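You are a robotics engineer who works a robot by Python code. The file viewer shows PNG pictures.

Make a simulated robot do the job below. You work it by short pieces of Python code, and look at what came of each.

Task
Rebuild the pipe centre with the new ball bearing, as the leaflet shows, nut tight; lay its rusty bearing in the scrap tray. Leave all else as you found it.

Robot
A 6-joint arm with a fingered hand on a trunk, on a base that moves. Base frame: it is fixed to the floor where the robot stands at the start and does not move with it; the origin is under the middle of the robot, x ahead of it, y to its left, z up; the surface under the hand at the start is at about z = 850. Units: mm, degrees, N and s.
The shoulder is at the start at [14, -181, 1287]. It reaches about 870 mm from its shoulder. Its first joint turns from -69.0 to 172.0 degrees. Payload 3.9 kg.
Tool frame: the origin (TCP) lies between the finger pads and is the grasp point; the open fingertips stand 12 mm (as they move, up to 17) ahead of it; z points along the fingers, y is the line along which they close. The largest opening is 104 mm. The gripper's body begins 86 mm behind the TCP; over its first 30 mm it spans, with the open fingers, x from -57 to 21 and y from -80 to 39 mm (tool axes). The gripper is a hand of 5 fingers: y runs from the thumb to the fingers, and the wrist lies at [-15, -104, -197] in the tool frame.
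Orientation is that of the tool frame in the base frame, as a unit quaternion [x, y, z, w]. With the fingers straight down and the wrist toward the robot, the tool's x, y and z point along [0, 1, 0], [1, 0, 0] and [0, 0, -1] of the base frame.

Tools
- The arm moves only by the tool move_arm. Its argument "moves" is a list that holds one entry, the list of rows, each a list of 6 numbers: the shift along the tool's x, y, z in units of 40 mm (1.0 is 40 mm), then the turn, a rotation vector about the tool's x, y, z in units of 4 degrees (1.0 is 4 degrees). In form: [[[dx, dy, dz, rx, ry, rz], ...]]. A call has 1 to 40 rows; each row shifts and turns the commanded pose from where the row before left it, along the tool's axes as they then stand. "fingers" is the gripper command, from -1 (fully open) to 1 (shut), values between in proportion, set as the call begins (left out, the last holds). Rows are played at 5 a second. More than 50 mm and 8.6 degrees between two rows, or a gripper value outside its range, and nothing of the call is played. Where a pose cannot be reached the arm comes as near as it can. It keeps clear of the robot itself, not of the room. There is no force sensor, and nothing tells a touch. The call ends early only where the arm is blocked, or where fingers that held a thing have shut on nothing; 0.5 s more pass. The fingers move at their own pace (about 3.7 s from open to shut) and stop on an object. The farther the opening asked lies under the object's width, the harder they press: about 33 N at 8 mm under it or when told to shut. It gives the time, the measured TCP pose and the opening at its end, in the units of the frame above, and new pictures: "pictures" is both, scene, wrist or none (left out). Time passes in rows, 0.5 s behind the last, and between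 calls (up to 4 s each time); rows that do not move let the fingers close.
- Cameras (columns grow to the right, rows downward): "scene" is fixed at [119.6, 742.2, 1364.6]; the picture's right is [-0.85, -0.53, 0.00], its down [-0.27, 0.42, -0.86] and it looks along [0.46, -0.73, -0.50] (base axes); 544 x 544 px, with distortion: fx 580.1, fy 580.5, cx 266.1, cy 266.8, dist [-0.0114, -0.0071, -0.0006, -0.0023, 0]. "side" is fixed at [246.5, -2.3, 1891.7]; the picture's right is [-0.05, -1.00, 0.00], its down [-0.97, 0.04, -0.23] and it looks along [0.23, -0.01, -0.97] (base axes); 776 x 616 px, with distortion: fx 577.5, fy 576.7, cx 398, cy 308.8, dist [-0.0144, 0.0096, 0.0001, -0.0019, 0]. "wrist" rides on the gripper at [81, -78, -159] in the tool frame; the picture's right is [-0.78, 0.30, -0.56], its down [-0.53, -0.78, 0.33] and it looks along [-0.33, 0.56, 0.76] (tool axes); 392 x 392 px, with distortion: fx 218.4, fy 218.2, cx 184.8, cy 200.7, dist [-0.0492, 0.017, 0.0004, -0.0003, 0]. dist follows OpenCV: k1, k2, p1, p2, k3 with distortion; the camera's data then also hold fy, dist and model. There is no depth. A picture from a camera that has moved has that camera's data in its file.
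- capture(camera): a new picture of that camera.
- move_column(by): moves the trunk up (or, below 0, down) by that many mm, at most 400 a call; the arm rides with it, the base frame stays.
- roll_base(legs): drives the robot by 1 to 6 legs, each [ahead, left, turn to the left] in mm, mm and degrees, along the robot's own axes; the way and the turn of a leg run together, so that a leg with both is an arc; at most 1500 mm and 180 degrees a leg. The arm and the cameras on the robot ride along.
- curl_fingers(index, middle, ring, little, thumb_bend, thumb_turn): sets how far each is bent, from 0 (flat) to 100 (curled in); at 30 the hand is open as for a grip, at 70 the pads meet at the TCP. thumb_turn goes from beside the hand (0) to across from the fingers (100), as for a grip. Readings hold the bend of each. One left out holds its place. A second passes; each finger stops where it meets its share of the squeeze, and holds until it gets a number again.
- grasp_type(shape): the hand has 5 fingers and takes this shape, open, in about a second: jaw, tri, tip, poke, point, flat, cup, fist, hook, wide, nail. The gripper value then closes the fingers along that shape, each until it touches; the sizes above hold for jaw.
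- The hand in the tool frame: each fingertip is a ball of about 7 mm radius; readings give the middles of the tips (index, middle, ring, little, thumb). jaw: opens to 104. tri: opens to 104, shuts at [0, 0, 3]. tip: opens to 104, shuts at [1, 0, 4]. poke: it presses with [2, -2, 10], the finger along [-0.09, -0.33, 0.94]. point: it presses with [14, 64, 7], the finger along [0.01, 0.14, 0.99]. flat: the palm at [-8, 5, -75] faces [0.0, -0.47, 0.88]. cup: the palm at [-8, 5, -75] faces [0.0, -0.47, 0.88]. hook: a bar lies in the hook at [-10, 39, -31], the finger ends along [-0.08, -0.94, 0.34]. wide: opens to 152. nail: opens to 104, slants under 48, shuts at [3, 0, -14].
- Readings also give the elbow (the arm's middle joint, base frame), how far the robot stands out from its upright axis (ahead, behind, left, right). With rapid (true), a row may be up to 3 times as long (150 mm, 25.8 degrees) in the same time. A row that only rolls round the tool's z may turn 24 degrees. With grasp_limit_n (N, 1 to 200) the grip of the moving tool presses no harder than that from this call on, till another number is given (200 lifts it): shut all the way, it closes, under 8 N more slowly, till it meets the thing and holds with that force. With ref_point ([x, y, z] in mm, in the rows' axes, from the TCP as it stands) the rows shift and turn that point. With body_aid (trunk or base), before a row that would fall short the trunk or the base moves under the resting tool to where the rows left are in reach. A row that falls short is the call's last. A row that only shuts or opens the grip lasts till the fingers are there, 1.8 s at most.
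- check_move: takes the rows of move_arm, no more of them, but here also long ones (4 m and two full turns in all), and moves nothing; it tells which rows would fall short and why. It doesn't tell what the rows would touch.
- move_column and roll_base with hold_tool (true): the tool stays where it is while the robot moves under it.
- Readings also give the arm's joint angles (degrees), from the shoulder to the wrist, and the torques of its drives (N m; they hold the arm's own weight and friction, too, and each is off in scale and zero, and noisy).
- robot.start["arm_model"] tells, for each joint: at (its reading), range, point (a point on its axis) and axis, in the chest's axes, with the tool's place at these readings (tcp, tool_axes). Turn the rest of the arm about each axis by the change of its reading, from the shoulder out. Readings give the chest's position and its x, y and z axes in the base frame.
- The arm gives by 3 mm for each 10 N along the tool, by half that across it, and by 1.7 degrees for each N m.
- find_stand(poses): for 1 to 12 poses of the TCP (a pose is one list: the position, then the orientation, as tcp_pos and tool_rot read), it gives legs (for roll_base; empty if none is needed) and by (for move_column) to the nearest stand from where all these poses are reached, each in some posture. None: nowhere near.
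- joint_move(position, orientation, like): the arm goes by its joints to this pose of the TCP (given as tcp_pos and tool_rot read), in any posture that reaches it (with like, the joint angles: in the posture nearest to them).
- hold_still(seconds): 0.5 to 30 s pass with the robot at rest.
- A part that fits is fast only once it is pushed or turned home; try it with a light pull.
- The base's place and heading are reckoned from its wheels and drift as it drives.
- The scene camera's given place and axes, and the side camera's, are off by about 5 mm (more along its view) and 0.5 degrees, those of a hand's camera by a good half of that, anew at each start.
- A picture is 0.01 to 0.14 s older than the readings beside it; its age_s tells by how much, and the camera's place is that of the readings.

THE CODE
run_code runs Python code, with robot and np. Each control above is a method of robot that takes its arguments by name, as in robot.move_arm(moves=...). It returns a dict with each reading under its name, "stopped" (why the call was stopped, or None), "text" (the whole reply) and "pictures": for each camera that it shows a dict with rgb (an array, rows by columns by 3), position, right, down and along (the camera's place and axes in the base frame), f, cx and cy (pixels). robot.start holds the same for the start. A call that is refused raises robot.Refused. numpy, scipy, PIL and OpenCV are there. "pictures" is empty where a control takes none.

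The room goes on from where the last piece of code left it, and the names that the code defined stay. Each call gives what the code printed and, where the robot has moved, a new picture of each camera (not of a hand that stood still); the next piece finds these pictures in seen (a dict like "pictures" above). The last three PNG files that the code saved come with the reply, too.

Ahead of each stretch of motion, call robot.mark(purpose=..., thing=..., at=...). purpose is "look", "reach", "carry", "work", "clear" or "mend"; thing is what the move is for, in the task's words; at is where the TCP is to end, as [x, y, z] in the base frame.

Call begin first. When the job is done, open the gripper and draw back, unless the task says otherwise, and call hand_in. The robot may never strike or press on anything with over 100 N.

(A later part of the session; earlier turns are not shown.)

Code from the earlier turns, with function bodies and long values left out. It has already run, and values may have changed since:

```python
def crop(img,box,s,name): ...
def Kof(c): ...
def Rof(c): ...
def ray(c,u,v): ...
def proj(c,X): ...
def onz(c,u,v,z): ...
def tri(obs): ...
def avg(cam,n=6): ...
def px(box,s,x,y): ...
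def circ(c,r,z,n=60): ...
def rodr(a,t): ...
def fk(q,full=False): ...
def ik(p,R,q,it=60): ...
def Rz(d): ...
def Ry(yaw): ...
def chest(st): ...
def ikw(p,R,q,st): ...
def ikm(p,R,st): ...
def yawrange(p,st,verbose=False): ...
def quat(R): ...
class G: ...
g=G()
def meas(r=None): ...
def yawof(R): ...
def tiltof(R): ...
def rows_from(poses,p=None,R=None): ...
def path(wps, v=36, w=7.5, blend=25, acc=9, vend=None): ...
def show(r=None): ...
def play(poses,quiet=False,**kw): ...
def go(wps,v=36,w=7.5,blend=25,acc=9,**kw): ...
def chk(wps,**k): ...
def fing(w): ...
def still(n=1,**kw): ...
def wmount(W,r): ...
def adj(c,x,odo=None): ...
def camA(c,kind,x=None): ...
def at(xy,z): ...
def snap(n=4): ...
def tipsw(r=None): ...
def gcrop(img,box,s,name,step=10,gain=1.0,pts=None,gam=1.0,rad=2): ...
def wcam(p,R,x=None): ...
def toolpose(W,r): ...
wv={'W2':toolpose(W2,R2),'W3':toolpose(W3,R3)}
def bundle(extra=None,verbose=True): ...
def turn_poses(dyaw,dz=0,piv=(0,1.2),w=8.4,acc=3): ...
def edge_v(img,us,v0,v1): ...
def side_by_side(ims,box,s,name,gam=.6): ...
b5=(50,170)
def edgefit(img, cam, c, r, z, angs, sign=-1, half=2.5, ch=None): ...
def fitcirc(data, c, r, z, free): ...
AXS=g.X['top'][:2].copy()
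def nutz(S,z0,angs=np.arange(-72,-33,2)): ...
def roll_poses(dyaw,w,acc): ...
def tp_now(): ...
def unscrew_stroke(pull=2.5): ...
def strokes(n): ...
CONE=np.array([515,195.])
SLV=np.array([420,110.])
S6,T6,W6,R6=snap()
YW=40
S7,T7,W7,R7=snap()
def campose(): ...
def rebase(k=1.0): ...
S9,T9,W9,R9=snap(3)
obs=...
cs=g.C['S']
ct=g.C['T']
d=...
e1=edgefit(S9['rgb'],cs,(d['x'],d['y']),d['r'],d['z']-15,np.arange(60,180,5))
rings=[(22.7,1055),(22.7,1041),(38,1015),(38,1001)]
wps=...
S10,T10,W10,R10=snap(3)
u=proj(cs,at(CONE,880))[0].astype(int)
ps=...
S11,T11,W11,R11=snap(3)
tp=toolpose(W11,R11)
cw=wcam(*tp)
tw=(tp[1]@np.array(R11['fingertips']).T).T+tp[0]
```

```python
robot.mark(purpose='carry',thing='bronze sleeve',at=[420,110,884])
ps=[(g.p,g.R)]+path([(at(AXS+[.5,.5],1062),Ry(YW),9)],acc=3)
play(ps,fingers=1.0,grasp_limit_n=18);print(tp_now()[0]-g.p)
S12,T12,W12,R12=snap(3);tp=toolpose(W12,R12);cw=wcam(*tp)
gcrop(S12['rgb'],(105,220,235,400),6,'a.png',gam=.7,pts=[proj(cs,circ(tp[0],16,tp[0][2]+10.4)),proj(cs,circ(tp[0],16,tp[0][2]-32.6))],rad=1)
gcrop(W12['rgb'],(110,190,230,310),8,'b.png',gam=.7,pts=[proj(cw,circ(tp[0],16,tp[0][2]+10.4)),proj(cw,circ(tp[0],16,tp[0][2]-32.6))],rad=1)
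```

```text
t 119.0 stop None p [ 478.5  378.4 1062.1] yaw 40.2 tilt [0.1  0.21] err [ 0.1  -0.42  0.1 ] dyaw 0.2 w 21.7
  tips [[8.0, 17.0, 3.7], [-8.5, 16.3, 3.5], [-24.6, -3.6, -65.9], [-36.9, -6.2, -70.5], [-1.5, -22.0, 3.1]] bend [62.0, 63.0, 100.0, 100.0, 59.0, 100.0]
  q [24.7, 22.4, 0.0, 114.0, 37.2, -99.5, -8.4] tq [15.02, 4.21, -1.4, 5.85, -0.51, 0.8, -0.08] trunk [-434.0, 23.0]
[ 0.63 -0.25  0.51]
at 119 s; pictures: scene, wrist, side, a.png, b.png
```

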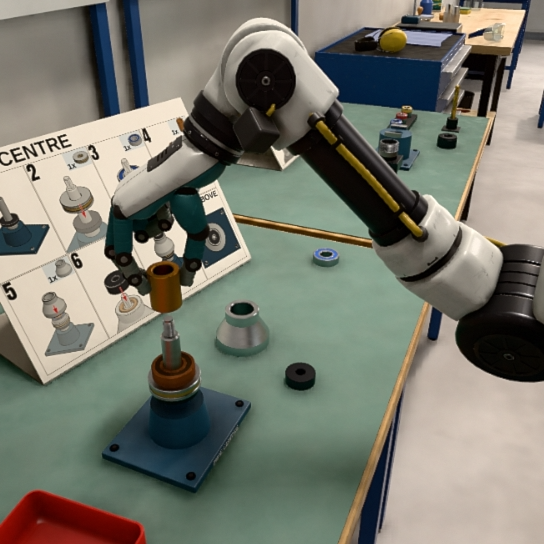

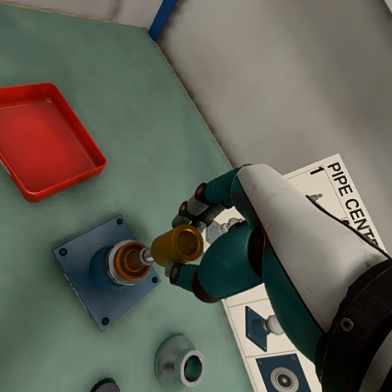

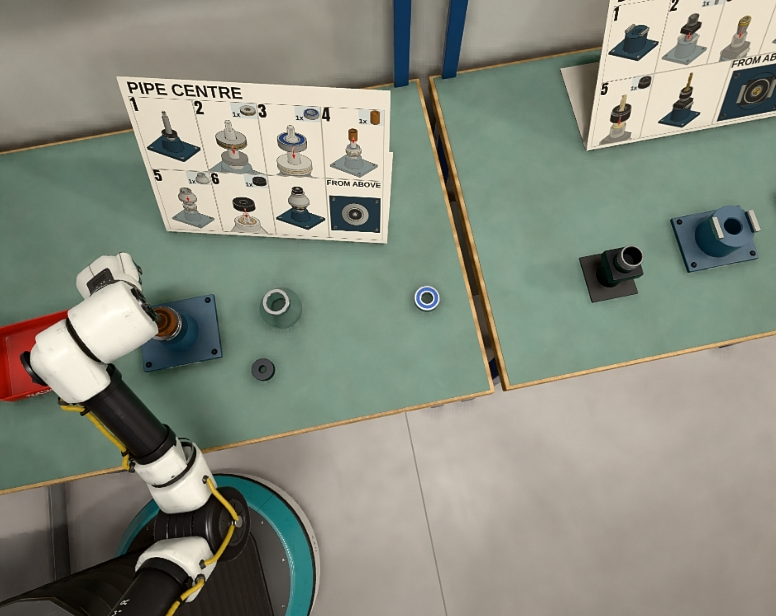

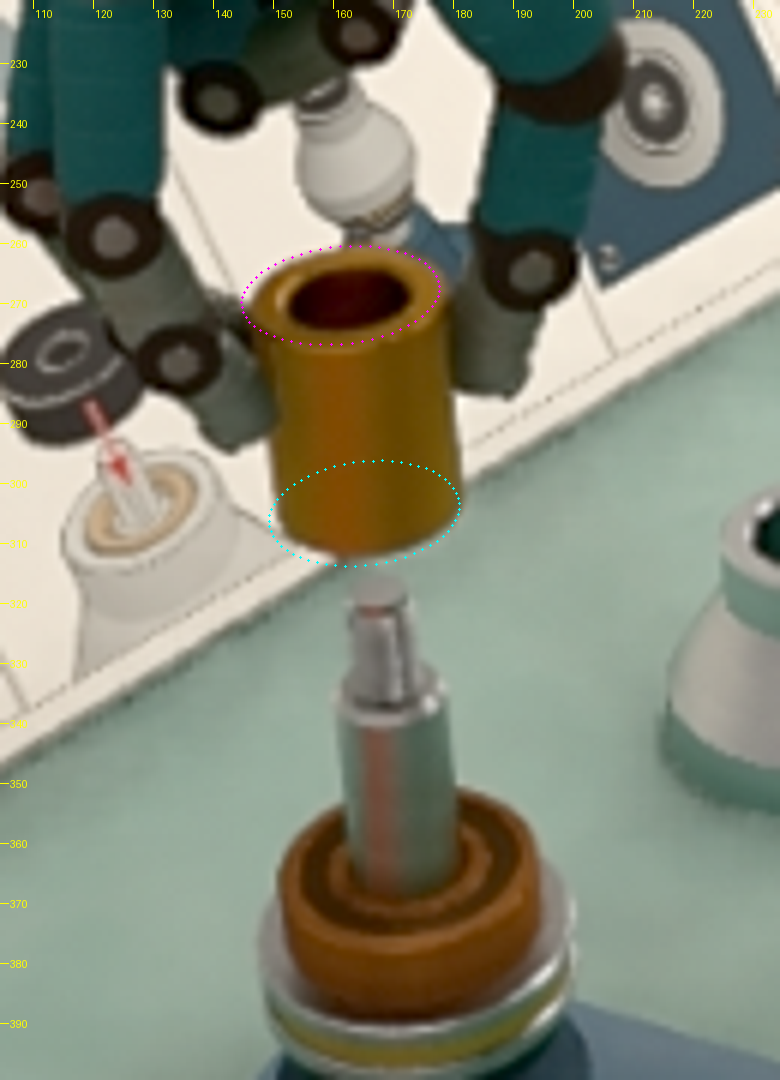

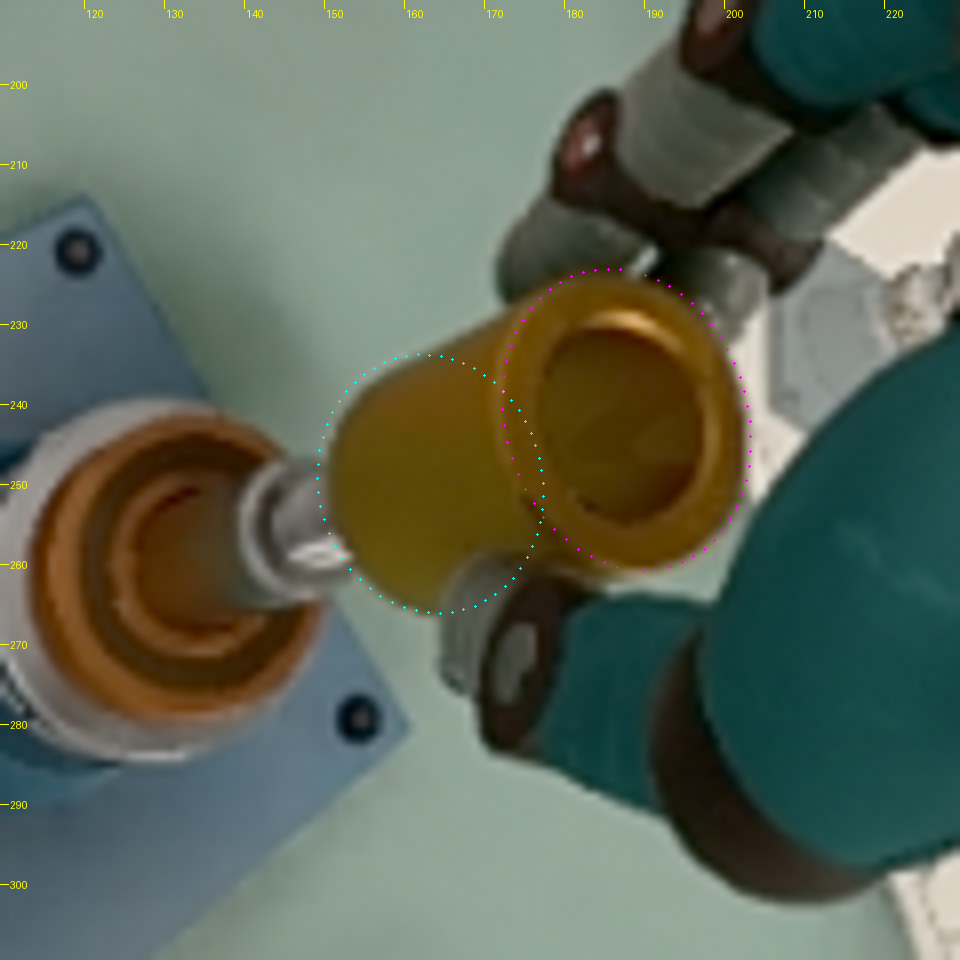

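```python
wps=[(at(AXS*.5+SLV*.5,1062),Ry(32)),(at(SLV,985),Ry(22)),(at(SLV,905),Ry(20)),(at(SLV,882.3),Ry(20),6)]
go(wps,v=32,blend=20,acc=8);print(tp_now()[0]-g.p)
S13,T13,W13,R13=snap(3);tp=toolpose(W13,R13)
u=proj(cs,at(SLV,880))[0].astype(int)
gcrop(S13['rgb'],(u[0]-35,u[1]-40,u[0]+35,u[1]+35),12,'a.png',gam=.7,pts=[proj(cs,circ(tp[0],16,852.5)),proj(cs,circ(tp[0],16,893.5))],rad=1)
side_by_side([W12['rgb'],W13['rgb']],(135,200,215,280),8,'b.png')
gcrop(S13['rgb'],(135,305,210,405),11,'c.png',gam=.7,pts=[proj(cs,circ(AXS,r,z)) for r,z in[(5,1014.4),(9.5,991),(22.7,952),(9.5,952)]],rad=1)
```

```text
t 121.3 stop None p [ 447.4  243.3 1058.1] yaw 32.1 tilt [-0.04  0.16] err [ 27.4 133.3 175.8] dyaw 12.1 w 21.7
  tips [[8.0, 17.0, 3.7], [-8.5, 16.3, 3.5], [-24.6, -3.6, -65.9], [-36.9, -6.2, -70.5], [-1.5, -22.0, 3.1]] bend [62.0, 63.0, 100.0, 100.0, 59.0, 100.0]
  q [-10.8, 82.6, 0.0, 119.9, 67.5, -48.5, 17.5] tq [9.39, 11.57, -1.48, 1.22, -1.21, 0.78, -0.15] trunk [-434.0, 23.0]
[ 27.19 133.   175.94]
at 121 s; pictures: scene, wrist, side, a.png, b.png, c.png
```

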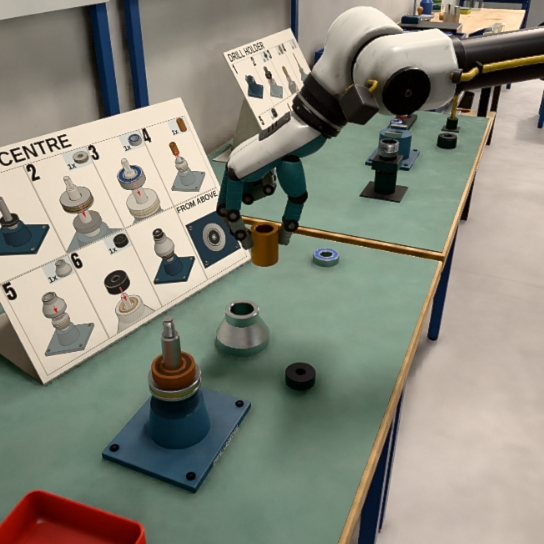

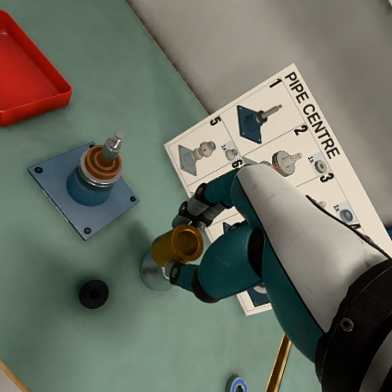

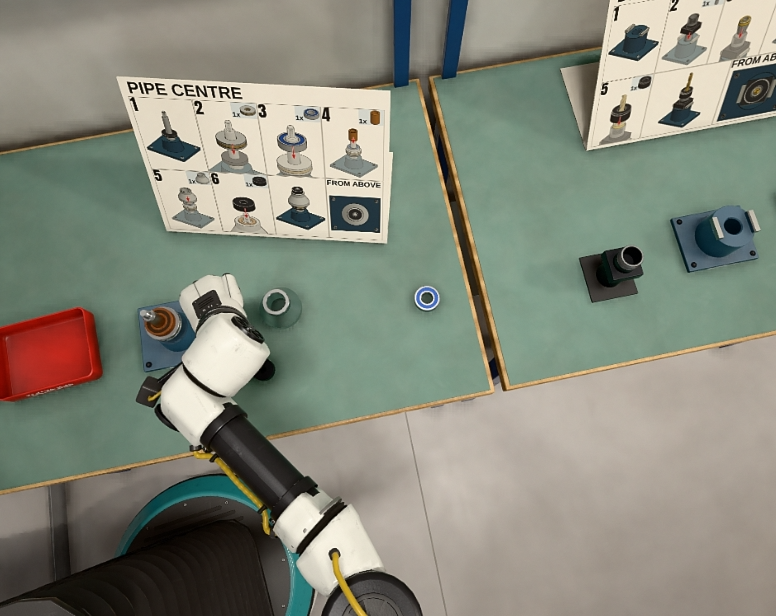

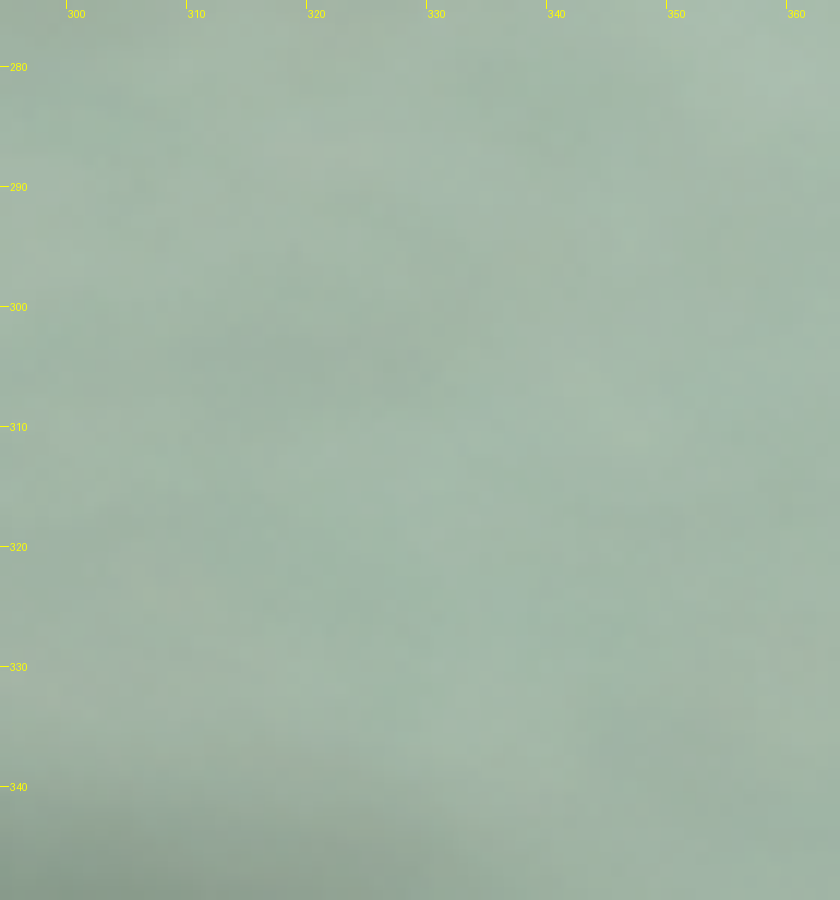

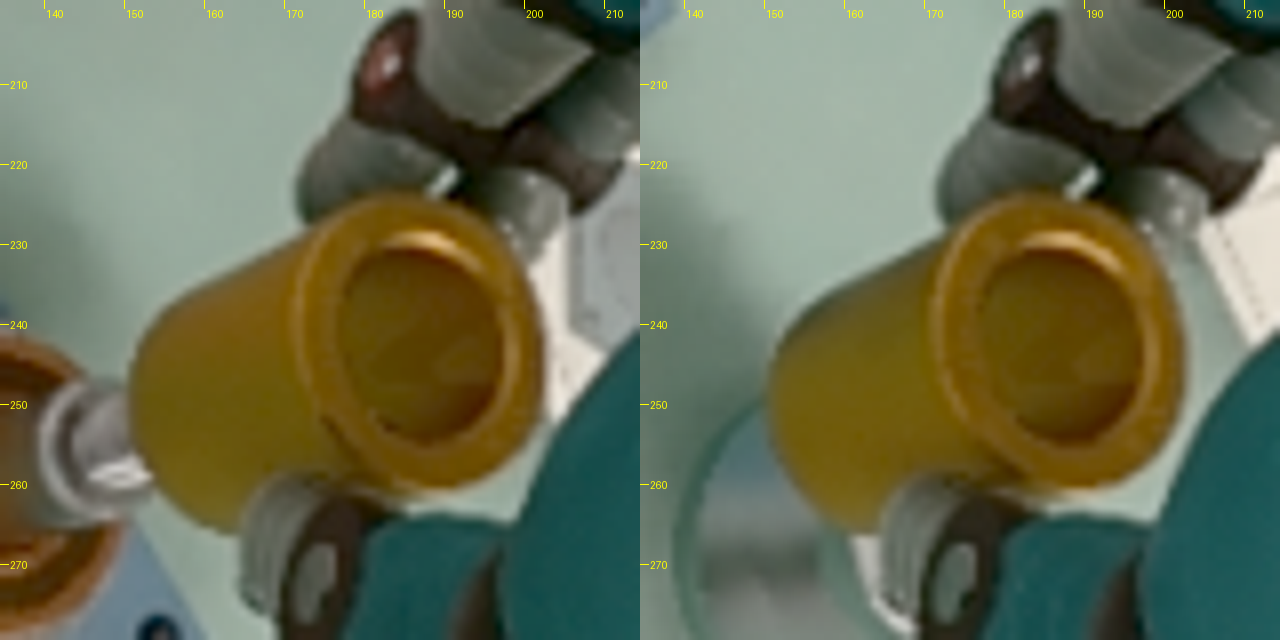

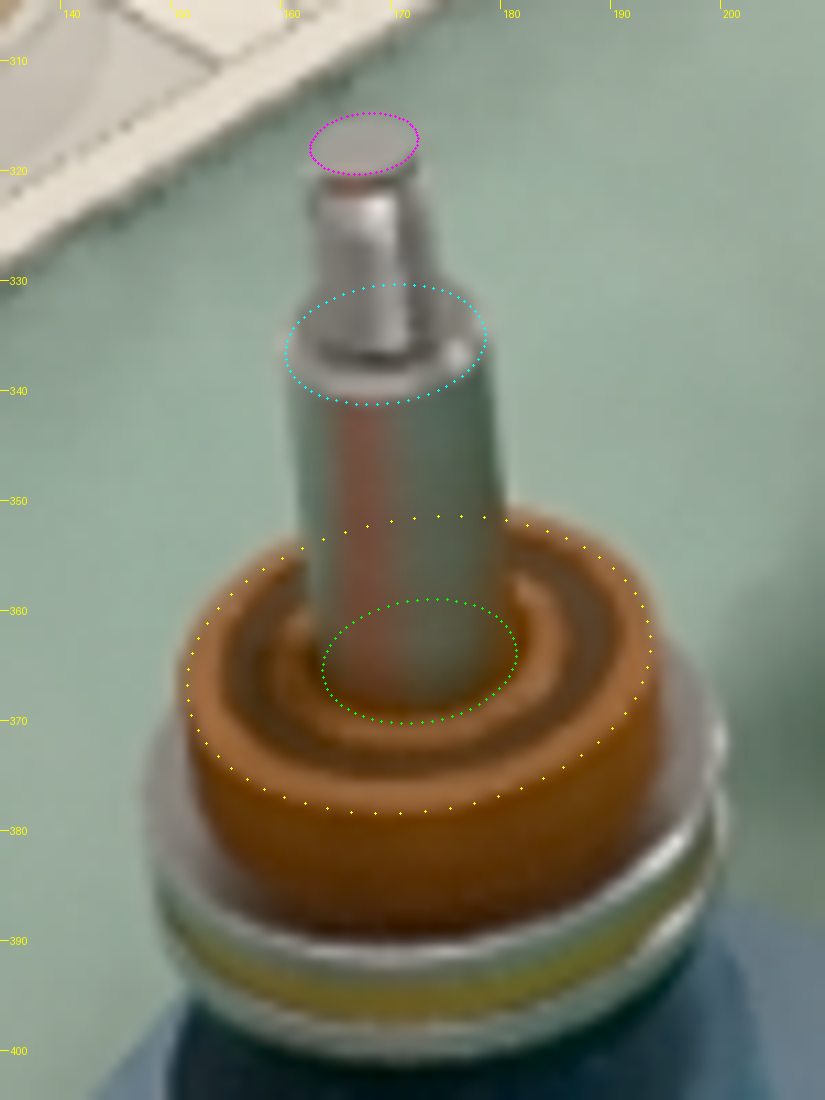

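```python
print(g.last['text'])
g.p,g.R=tp_now()
def sim(ps,verbose=True):
    cp=np.array(g.last['chest position']);cR=np.array(g.last['chest axes']).T;q=np.array(g.last['joint angles'],float);good=True
    for p,R in ps:
        qn,ok=ik(cR.T@(p-cp),cR.T@R,q);pp,RR,pts,axs=fk(qn,True);J=np.r_[np.cross(axs,pp-pts).T/300,axs.T];sv=np.linalg.svd(J)[1][-1]
        if verbose:print(np.round(p),round(yawof(R)),ok,np.round(qn),'dq',round(np.abs(qn-q).max()),'sv %.2f'%sv)
        good&=ok;q=qn
    return good
def test(ps,verbose=True):
    sim(ps,verbose);t=robot.check_move(moves=[rows_from(ps[:40])])['text'];print(t.split('fingertips')[0]);return t.startswith('every row is in reach')
wps=[(at([440,190],990),Ry(22)),(at(SLV,945),Ry(10)),(at(SLV,905),Ry(10)),(at(SLV,882.3),Ry(10),6)]
test(path(wps,v=32,blend=20,acc=8))
```

```text
clock: 121.3
tcp_pos: [447.4, 243.3, 1058.1]
tool_rot: [0.484, 0.875, 0.001, -0.001]
grip_width: 21.7
shape: tri
bend: [62.0, 63.0, 100.0, 100.0, 59.0, 100.0]
fingertips: [[8.0, 17.0, 3.7], [-8.5, 16.3, 3.5], [-24.6, -3.6, -65.9], [-36.9, -6.2, -70.5], [-1.5, -22.0, 3.1]]
joint angles: [-10.8, 82.6, 0.0, 119.9, 67.5, -48.5, 17.5]
joint torques: [9.39, 11.57, -1.48, 1.22, -1.21, 0.78, -0.15]
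elbow: [89.3, 29.3, 1283.7]
out of reach, approached as far as the arm can: row 7 (row 7: the arm can't take that pose from this posture; short by 21.0 mm and 1.0 degrees)
joints allow a turn about the tool's z of: [90.0, -70.0]
trunk travel left (down, up): [-434.0, 23.0]
robot x, y, heading: [-77.6, 511.7, 15.5]
stands out: [493.0, 299.0, 286.0, 585.0]
chest position: [-103.4, 499.0, 1331.5]
chest axes: [[0.9648, 0.2632, -0.0024], [-0.2631, 0.9647, 0.0041], [0.0034, -0.0034, 1.0]]
[ 447.  241. 1055.] 32 True [-12.  83.   0. 119.  68. -47.  17.] dq 2 sv 0.01
[ 446.  234. 1046.] 30 False [-13.  81.   0. 118.  66. -47.  17.] dq 2 sv 0.02
[ 444.  223. 1032.] 28 False [-16.  82.   0. 118.  65. -44.  19.] dq 3 sv 0.01
[ 442.  207. 1012.] 25 False [-21.  83.   0. 116.  62. -39.  23.] dq 5 sv 0.00
[439. 187. 990.] 22 False [-27.  84.   0. 114.  60. -34.  27.] dq 6 sv 0.00
[433. 162. 974.] 18 False [-37.  93.   0. 112.  57. -21.  36.] dq 13 sv 0.06
[427. 137. 960.] 14 False [-36.  90.   0. 112.  61. -21.  31.] dq 5 sv 0.03
[421. 115. 944.] 11 False [-36.  86.   0. 109.  61. -21.  29.] dq 3 sv 0.01
[420. 110. 924.] 10 False [-35.  80.   0. 105.  55. -25.  31.] dq 7 sv 0.04
[420. 110. 910.] 10 True [-36.  77.   0. 101.  42. -24.  41.] dq 13 sv 0.05
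[420. 110. 903.] 10 True [-31.  72.   0. 101.  45. -28.  33.] dq 8 sv 0.09
[420. 110. 897.] 10 True [-29.  70.   0. 100.  45. -30.  30.] dq 4 sv 0.12
[420. 110. 892.] 10 True [-27.  67.   0. 100.  46. -32.  27.] dq 3 sv 0.14
[420. 110. 886.] 10 True [-26.  65.   0.  99.  46. -33.  24.] dq 2 sv 0.16
[420. 110. 882.] 10 True [-25.  64.   0.  98.  46. -34.  23.] dq 1 sv 0.17
would fall short: row 2, 4, 5, 6, 7, 8 (row 2: the arm can't take that pose from this posture; short by 12.0 mm and 1.0 degrees; another posture of the arm reaches the last pose; with body_aid the robot looks for a place from which the rows are in reach)
at 121 s; pictures: scene, wrist, side
```

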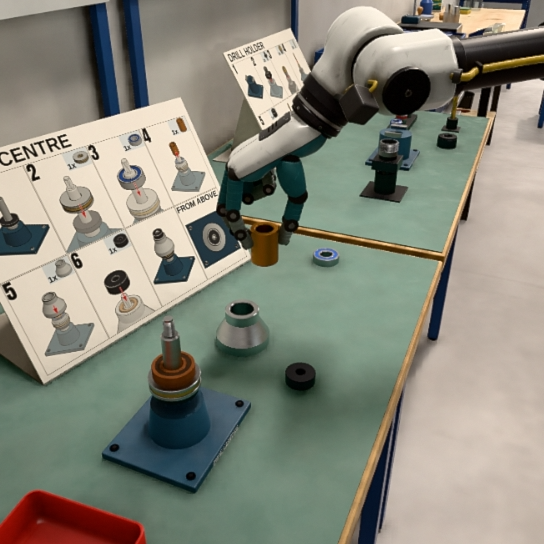

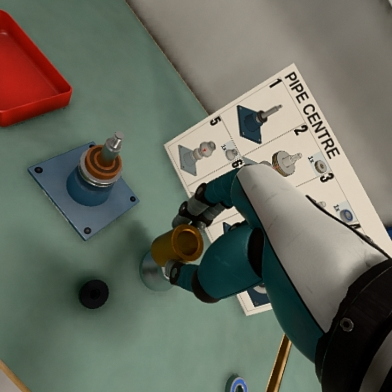

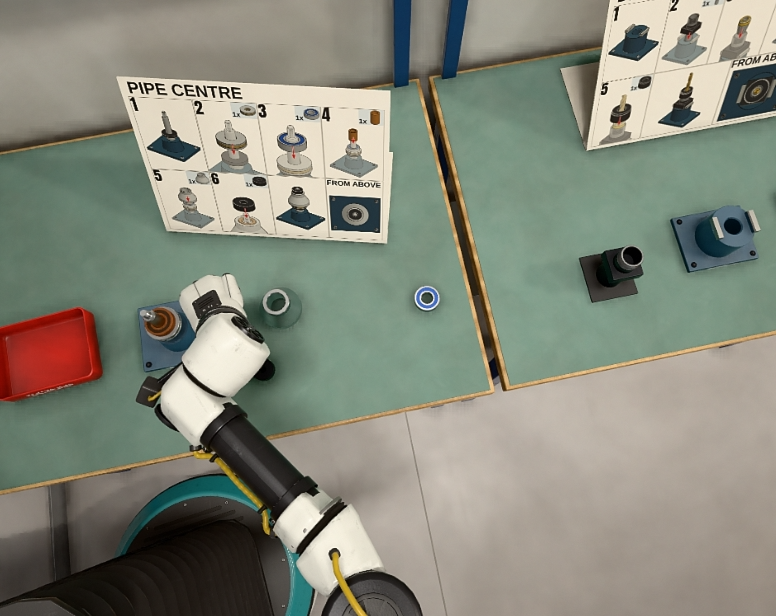

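```python
SLV=np.array([470,100.])
wps=[(at([462,190],1005),Ry(5)),(at(SLV,960),Ry(-10)),(at(SLV,905),Ry(-10)),(at(SLV,886),Ry(-10),6)]
ps=path(wps,v=32,blend=20,acc=8);test(ps)
```

```text
[ 448.  241. 1056.] 31 True [-10.  80.   0. 119.  67. -50.  17.] dq 2 sv 0.03
[ 449.  235. 1050.] 28 True [-12.  81.   0. 119.  64. -48.  21.] dq 4 sv 0.02
[ 452.  226. 1041.] 23 True [-13.  79.   0. 118.  59. -50.  26.] dq 5 sv 0.03
[ 456.  213. 1028.] 17 True [-12.  73.   0. 117.  52. -54.  31.] dq 7 sv 0.06
[ 460.  198. 1013.] 9 True [-10.  67.   0. 115.  45. -58.  35.] dq 7 sv 0.10
[463. 174. 997.] 2 True [-11.  65.   0. 112.  41. -58.  39.] dq 5 sv 0.12
[466. 145. 983.] -2 True [-13.  67.   0. 108.  39. -55.  43.] dq 4 sv 0.12
[468. 117. 968.] -7 True [-14.  66.   0. 104.  38. -53.  45.] dq 4 sv 0.13
[470. 100. 945.] -10 True [-11.  61.   0.  99.  35. -53.  43.] dq 5 sv 0.18
[470. 100. 923.] -10 True [ -9.  56.   0.  96.  33. -53.  39.] dq 5 sv 0.23
[470. 100. 909.] -10 True [ -8.  53.   0.  94.  32. -53.  37.] dq 3 sv 0.25
[470. 100. 902.] -10 True [ -7.  52.   0.  93.  31. -53.  36.] dq 1 sv 0.27
[470. 100. 896.] -10 True [ -7.  51.   0.  92.  30. -52.  35.] dq 1 sv 0.27
[470. 100. 890.] -10 True [ -6.  50.   0.  91.  30. -52.  34.] dq 1 sv 0.28
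[470. 100. 886.] -10 True [ -6.  49.   0.  91.  30. -52.  33.] dq 1 sv 0.29
every row is in reach
at 121 s; pictures: scene, wrist, side
```

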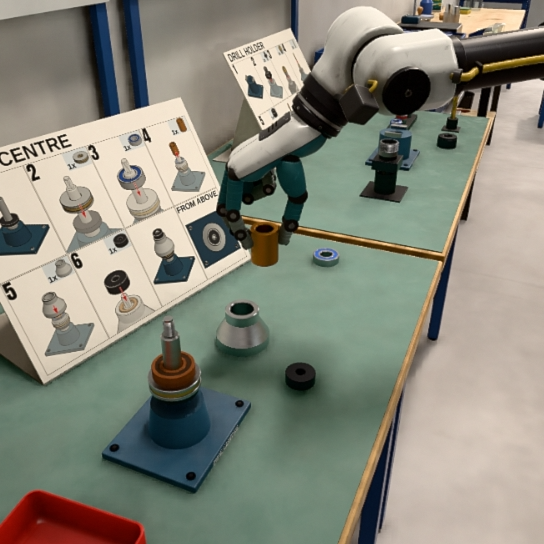

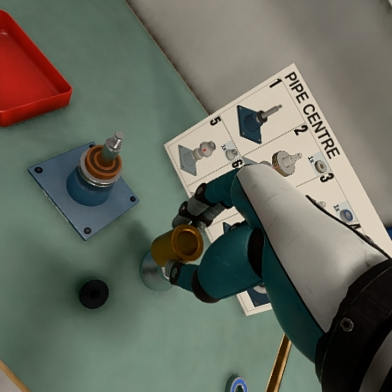

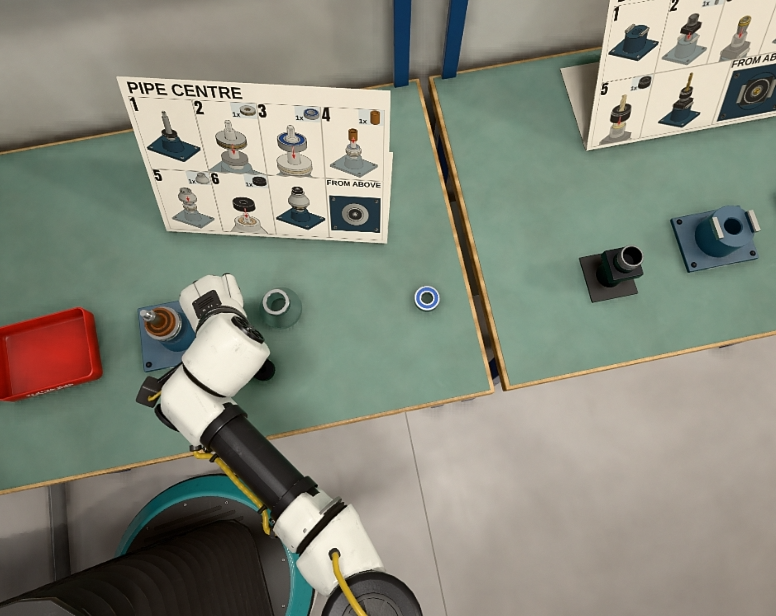

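```python
def cmdpose():
    r=robot.check_move(moves=[[[0,0,0,0,0,0]]]);F=np.array(r['fingertips at the last pose, as now bent (base frame)'])
    return (F-(g.R@np.array(g.last['fingertips']).T).T).mean(0)
d=cmdpose()-g.p;print(d);assert np.linalg.norm(d)<3
def play(poses,quiet=False,**kw):
    for i in range(0,len(poses),40):
        ch=poses[i:i+40];r=robot.move_arm(moves=[rows_from(ch)],**kw);g.last=r;g.p,g.R=ch[-1];g.log.append((g.p,g.R,r))
        if r['stopped'] or 'out of reach' in r['text']:
            print(r['text']);g.p,g.R=tp_now();raise RuntimeError('ended early')
    if not quiet: show()
    return r
robot.mark(purpose='carry',thing='bronze sleeve',at=[470,100,883])
wps[-1]=(at(SLV,883),Ry(-10),6)
go(wps,v=32,blend=20,acc=8);print(tp_now()[0]-g.p,cmdpose()-g.p)
S14,T14,W14,R14=snap(3);tp=toolpose(W14,R14)
u=proj(cs,at(SLV,880))[0].astype(int)
gcrop(S14['rgb'],(u[0]-35,u[1]-40,u[0]+35,u[1]+35),12,'a.png',gam=.7,pts=[proj(cs,circ(tp[0],16,852.5)),proj(cs,circ(tp[0],16,893.5))],rad=1)
side_by_side([W12['rgb'],W14['rgb']],(135,200,215,280),8,'b.png')
```

```text
[ 0.38  0.04 -2.03]
t 125.3 stop None p [470.4 100.5 882.3] yaw -10.1 tilt [0.09 0.07] err [ 0.4  0.5 -0.7] dyaw -0.1 w 20.3
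  tips [[9.6, 17.6, 5.2], [-9.2, 16.2, 3.4], [-24.6, -3.6, -65.9], [-36.9, -6.2, -70.5], [-0.1, -22.5, 2.4]] bend [61.0, 63.0, 100.0, 100.0, 59.0, 100.0]
  q [-6.3, 48.7, 0.0, 91.0, 28.9, -51.7, 33.9] tq [7.8, 10.97, -1.46, 4.35, -1.03, 0.82, -0.1] trunk [-434.0, 23.0]
[ 0.38  0.15 -0.69] [-0.17 -0.09 -2.08]
at 125 s; pictures: scene, wrist, side, a.png, b.png
```

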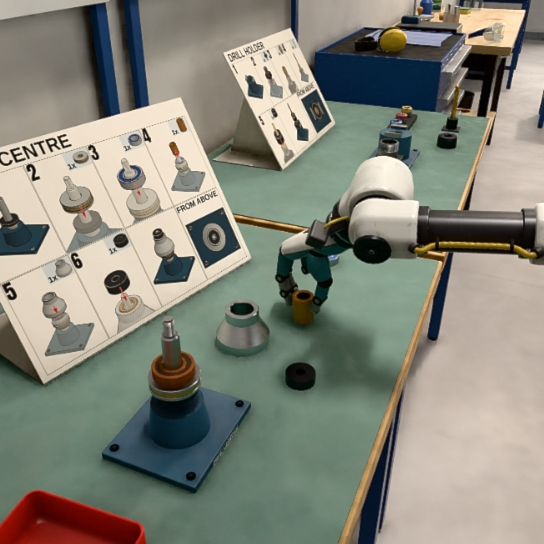

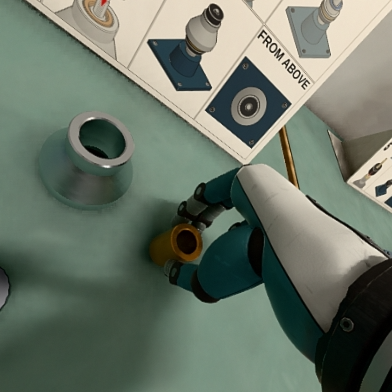

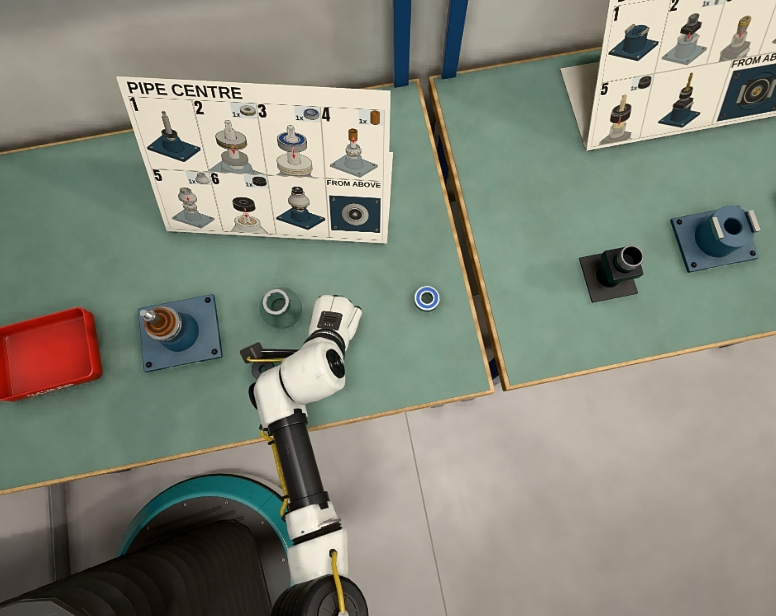

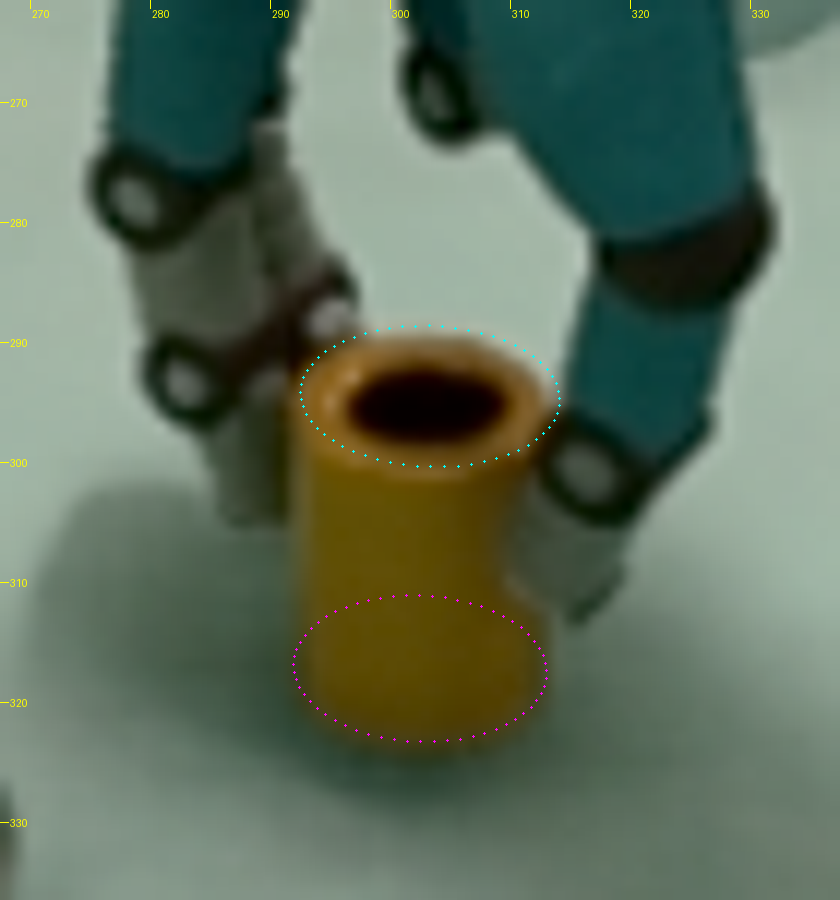

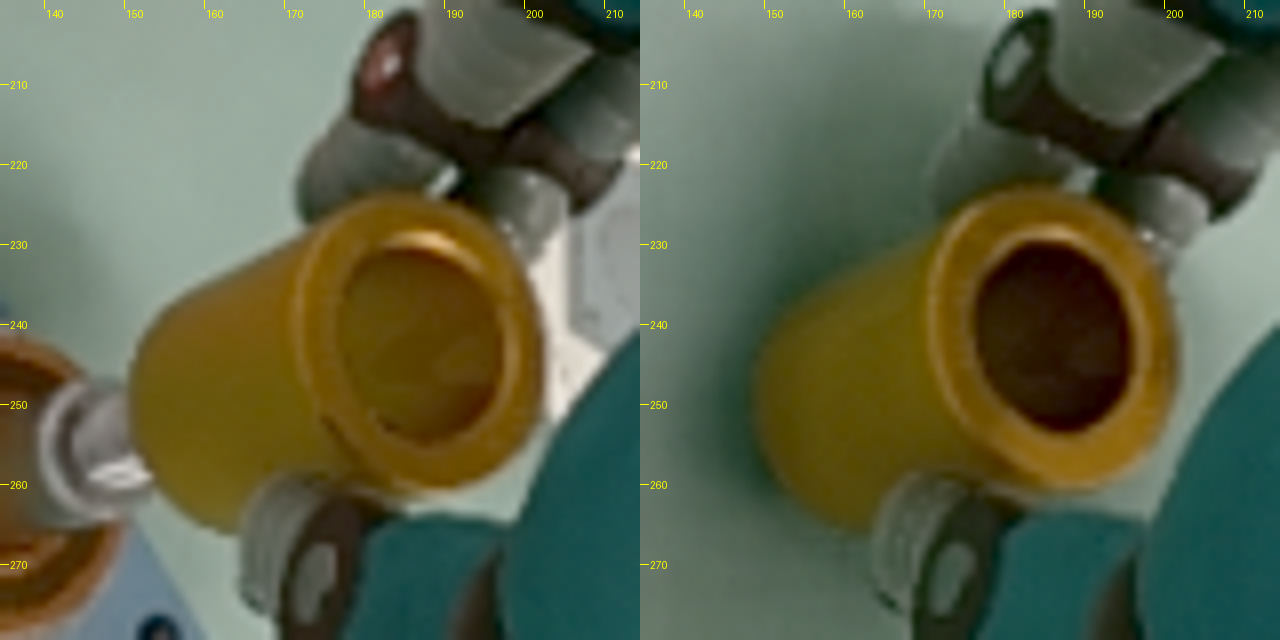

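```python
g.slvpose=tp_now()
ps=[(g.p,g.R)]+path([(at(SLV,955),Ry(-10)),(at([475,240],1040),Ry(10)),(at(AXS,1046),Ry(YW)),(at(AXS,1015),Ry(YW),16),(at(AXS,965),Ry(YW),14),(at(AXS,951.5),Ry(YW),7)],blend=18)
assert test(ps,False)
robot.mark(purpose='reach',thing='rusty bearing',at=[478,378,950])
play(ps,fingers=fing(62));print(tp_now()[0]-g.p)
S15,T15,W15,R15=snap(3);tp=toolpose(W15,R15);cw=wcam(*tp);tw=(tp[1]@np.array(R15['fingertips']).T).T+tp[0]
gcrop(S15['rgb'],(105,280,235,410),8,'a.png',gam=.7,pts=[proj(cs,circ(AXS,23,952)),proj(cs,circ(AXS,38,945.5)),proj(cs,tw)])
gcrop(W15['rgb'],(50,170,230,350),6,'b.png',gam=.7,pts=[proj(cw,[g.X[k] for k in('top','FL','BL','FR')]),proj(cw,circ(AXS,23,952)),proj(cw,tw)])
```

```text
every row is in reach

t 131.1 stop None p [477.6 379.1 948.3] yaw 40.1 tilt [-0.06  0.15] err [-0.3   0.78 -3.2 ] dyaw 0.1 w 60.6
  tips [[8.8, 37.8, 4.2], [-8.9, 38.1, 4.4], [-24.6, -6.9, -56.1], [-34.7, -8.0, -61.4], [0.9, -39.1, 3.2]] bend [46.0, 46.0, 95.0, 96.0, 47.0, 100.0]
  q [15.2, 18.2, 0.0, 104.7, 31.9, -83.8, -17.2] tq [12.26, 3.8, -1.43, 6.52, -0.61, 0.65, -0.11] trunk [-434.0, 23.0]
[ 0.47 -0.06 -3.58]
at 131 s; pictures: scene, wrist, side, a.png, b.png
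```

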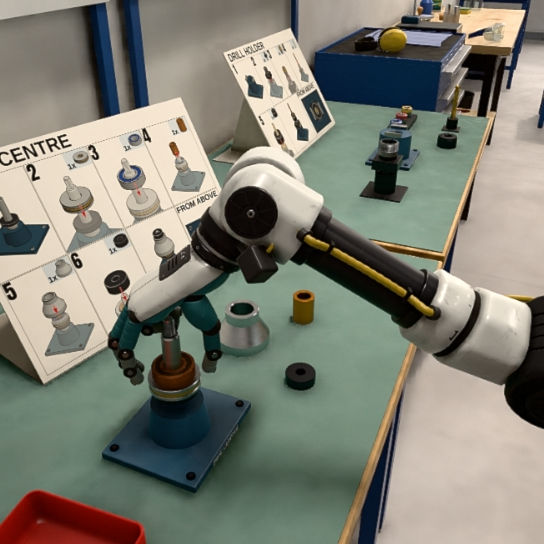

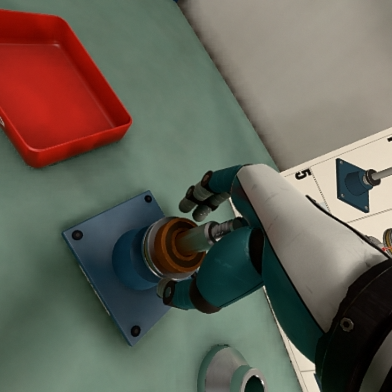

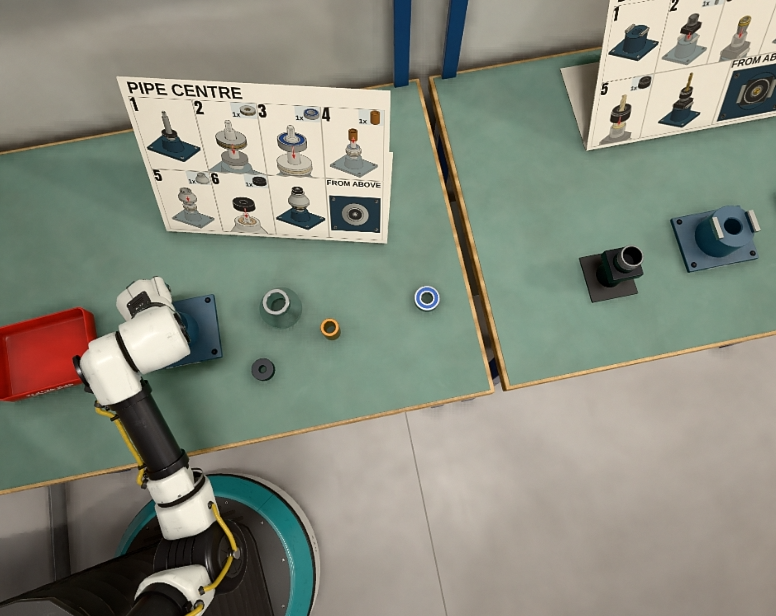

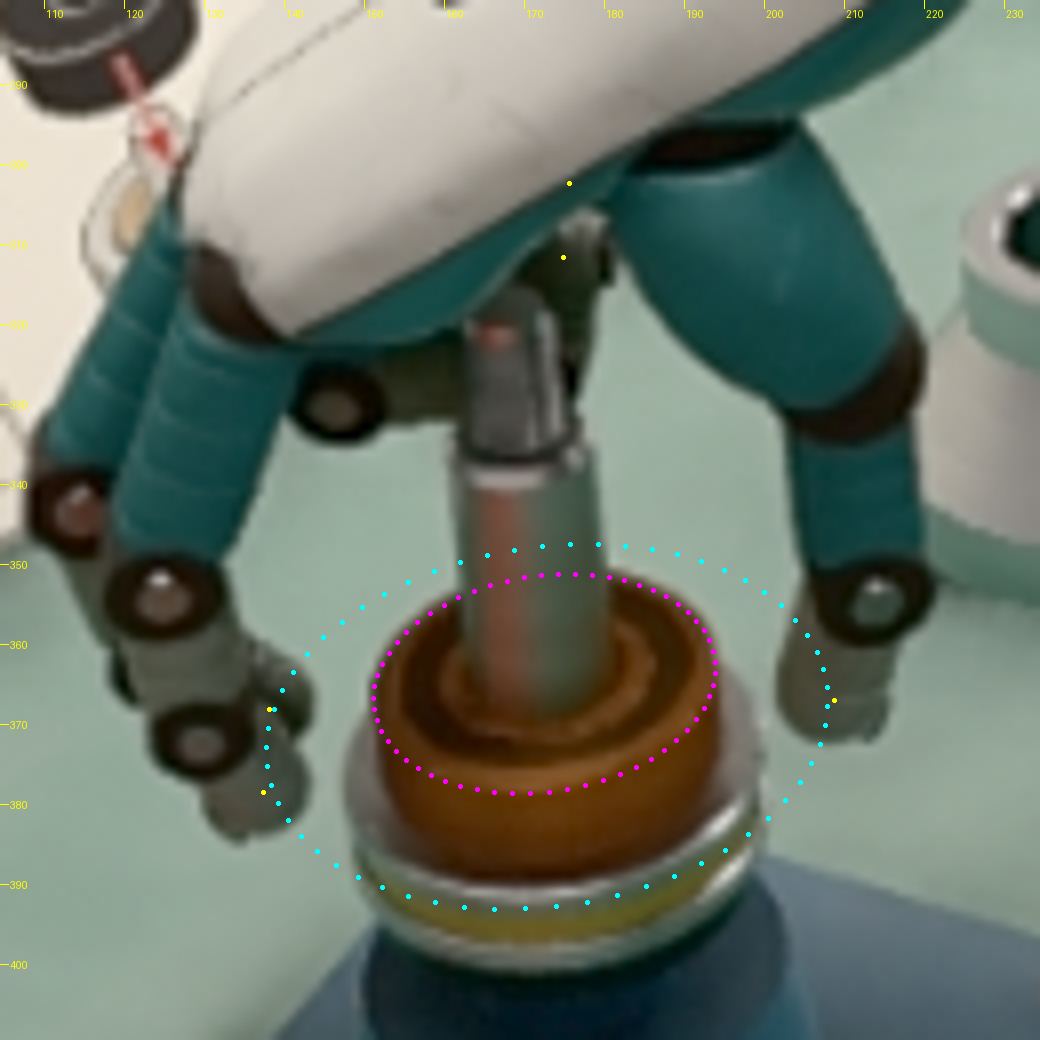

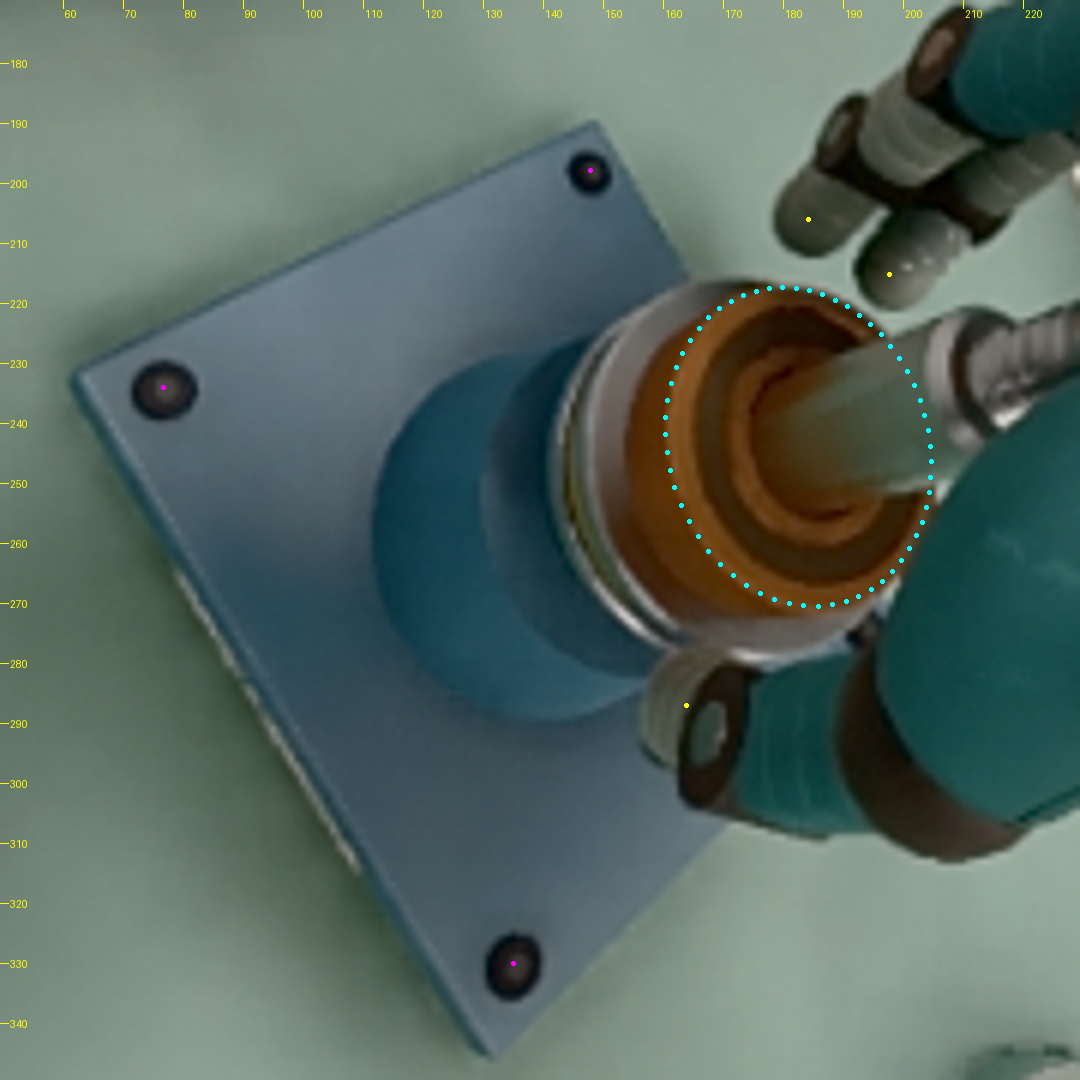

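```python
rebase(.7)
robot.mark(purpose='carry',thing='rusty bearing',at=[445,600,872])
z0=g.p[2]
ps=[(at(AXS,z0+.8),g.R)]*6+path([(at(AXS,z0+20),Ry(YW),5)],acc=2)[1:]
play(ps,fingers=1.0,grasp_limit_n=25);print(tp_now()[0]-g.p)
S16,T16,W16,R16=snap(3);tp=toolpose(W16,R16);cw=wcam(*tp)
gcrop(S16['rgb'],(105,280,235,410),8,'a.png',gam=.7,pts=[proj(cs,circ(AXS,23,tp[0][2]+3))],rad=1)
gcrop(W16['rgb'],(110,190,230,310),8,'b.png',gam=.7,pts=[proj(cw,circ(AXS,23,tp[0][2]+3))],rad=1)
```

```text
t 134.8 stop None p [477.9 378.3 969.1] yaw 40.1 tilt [-0.1   0.05] err [ 0.   -0.02  0.11] dyaw 0.1 w 34.8
  tips [[8.2, 25.7, 3.4], [-10.4, 24.7, 3.4], [-25.0, -5.4, -65.0], [-36.9, -6.6, -70.8], [0.5, -27.9, 3.1]] bend [56.0, 56.0, 100.0, 100.0, 55.0, 100.0]
  q [16.6, 19.1, 0.0, 106.8, 32.7, -86.8, -15.6] tq [14.5, 4.88, -1.31, 6.6, -0.81, 1.0, -0.13] trunk [-434.0, 23.0]
[0.21 0.3  0.08]
at 135 s; pictures: scene, wrist, side, a.png, b.png
```

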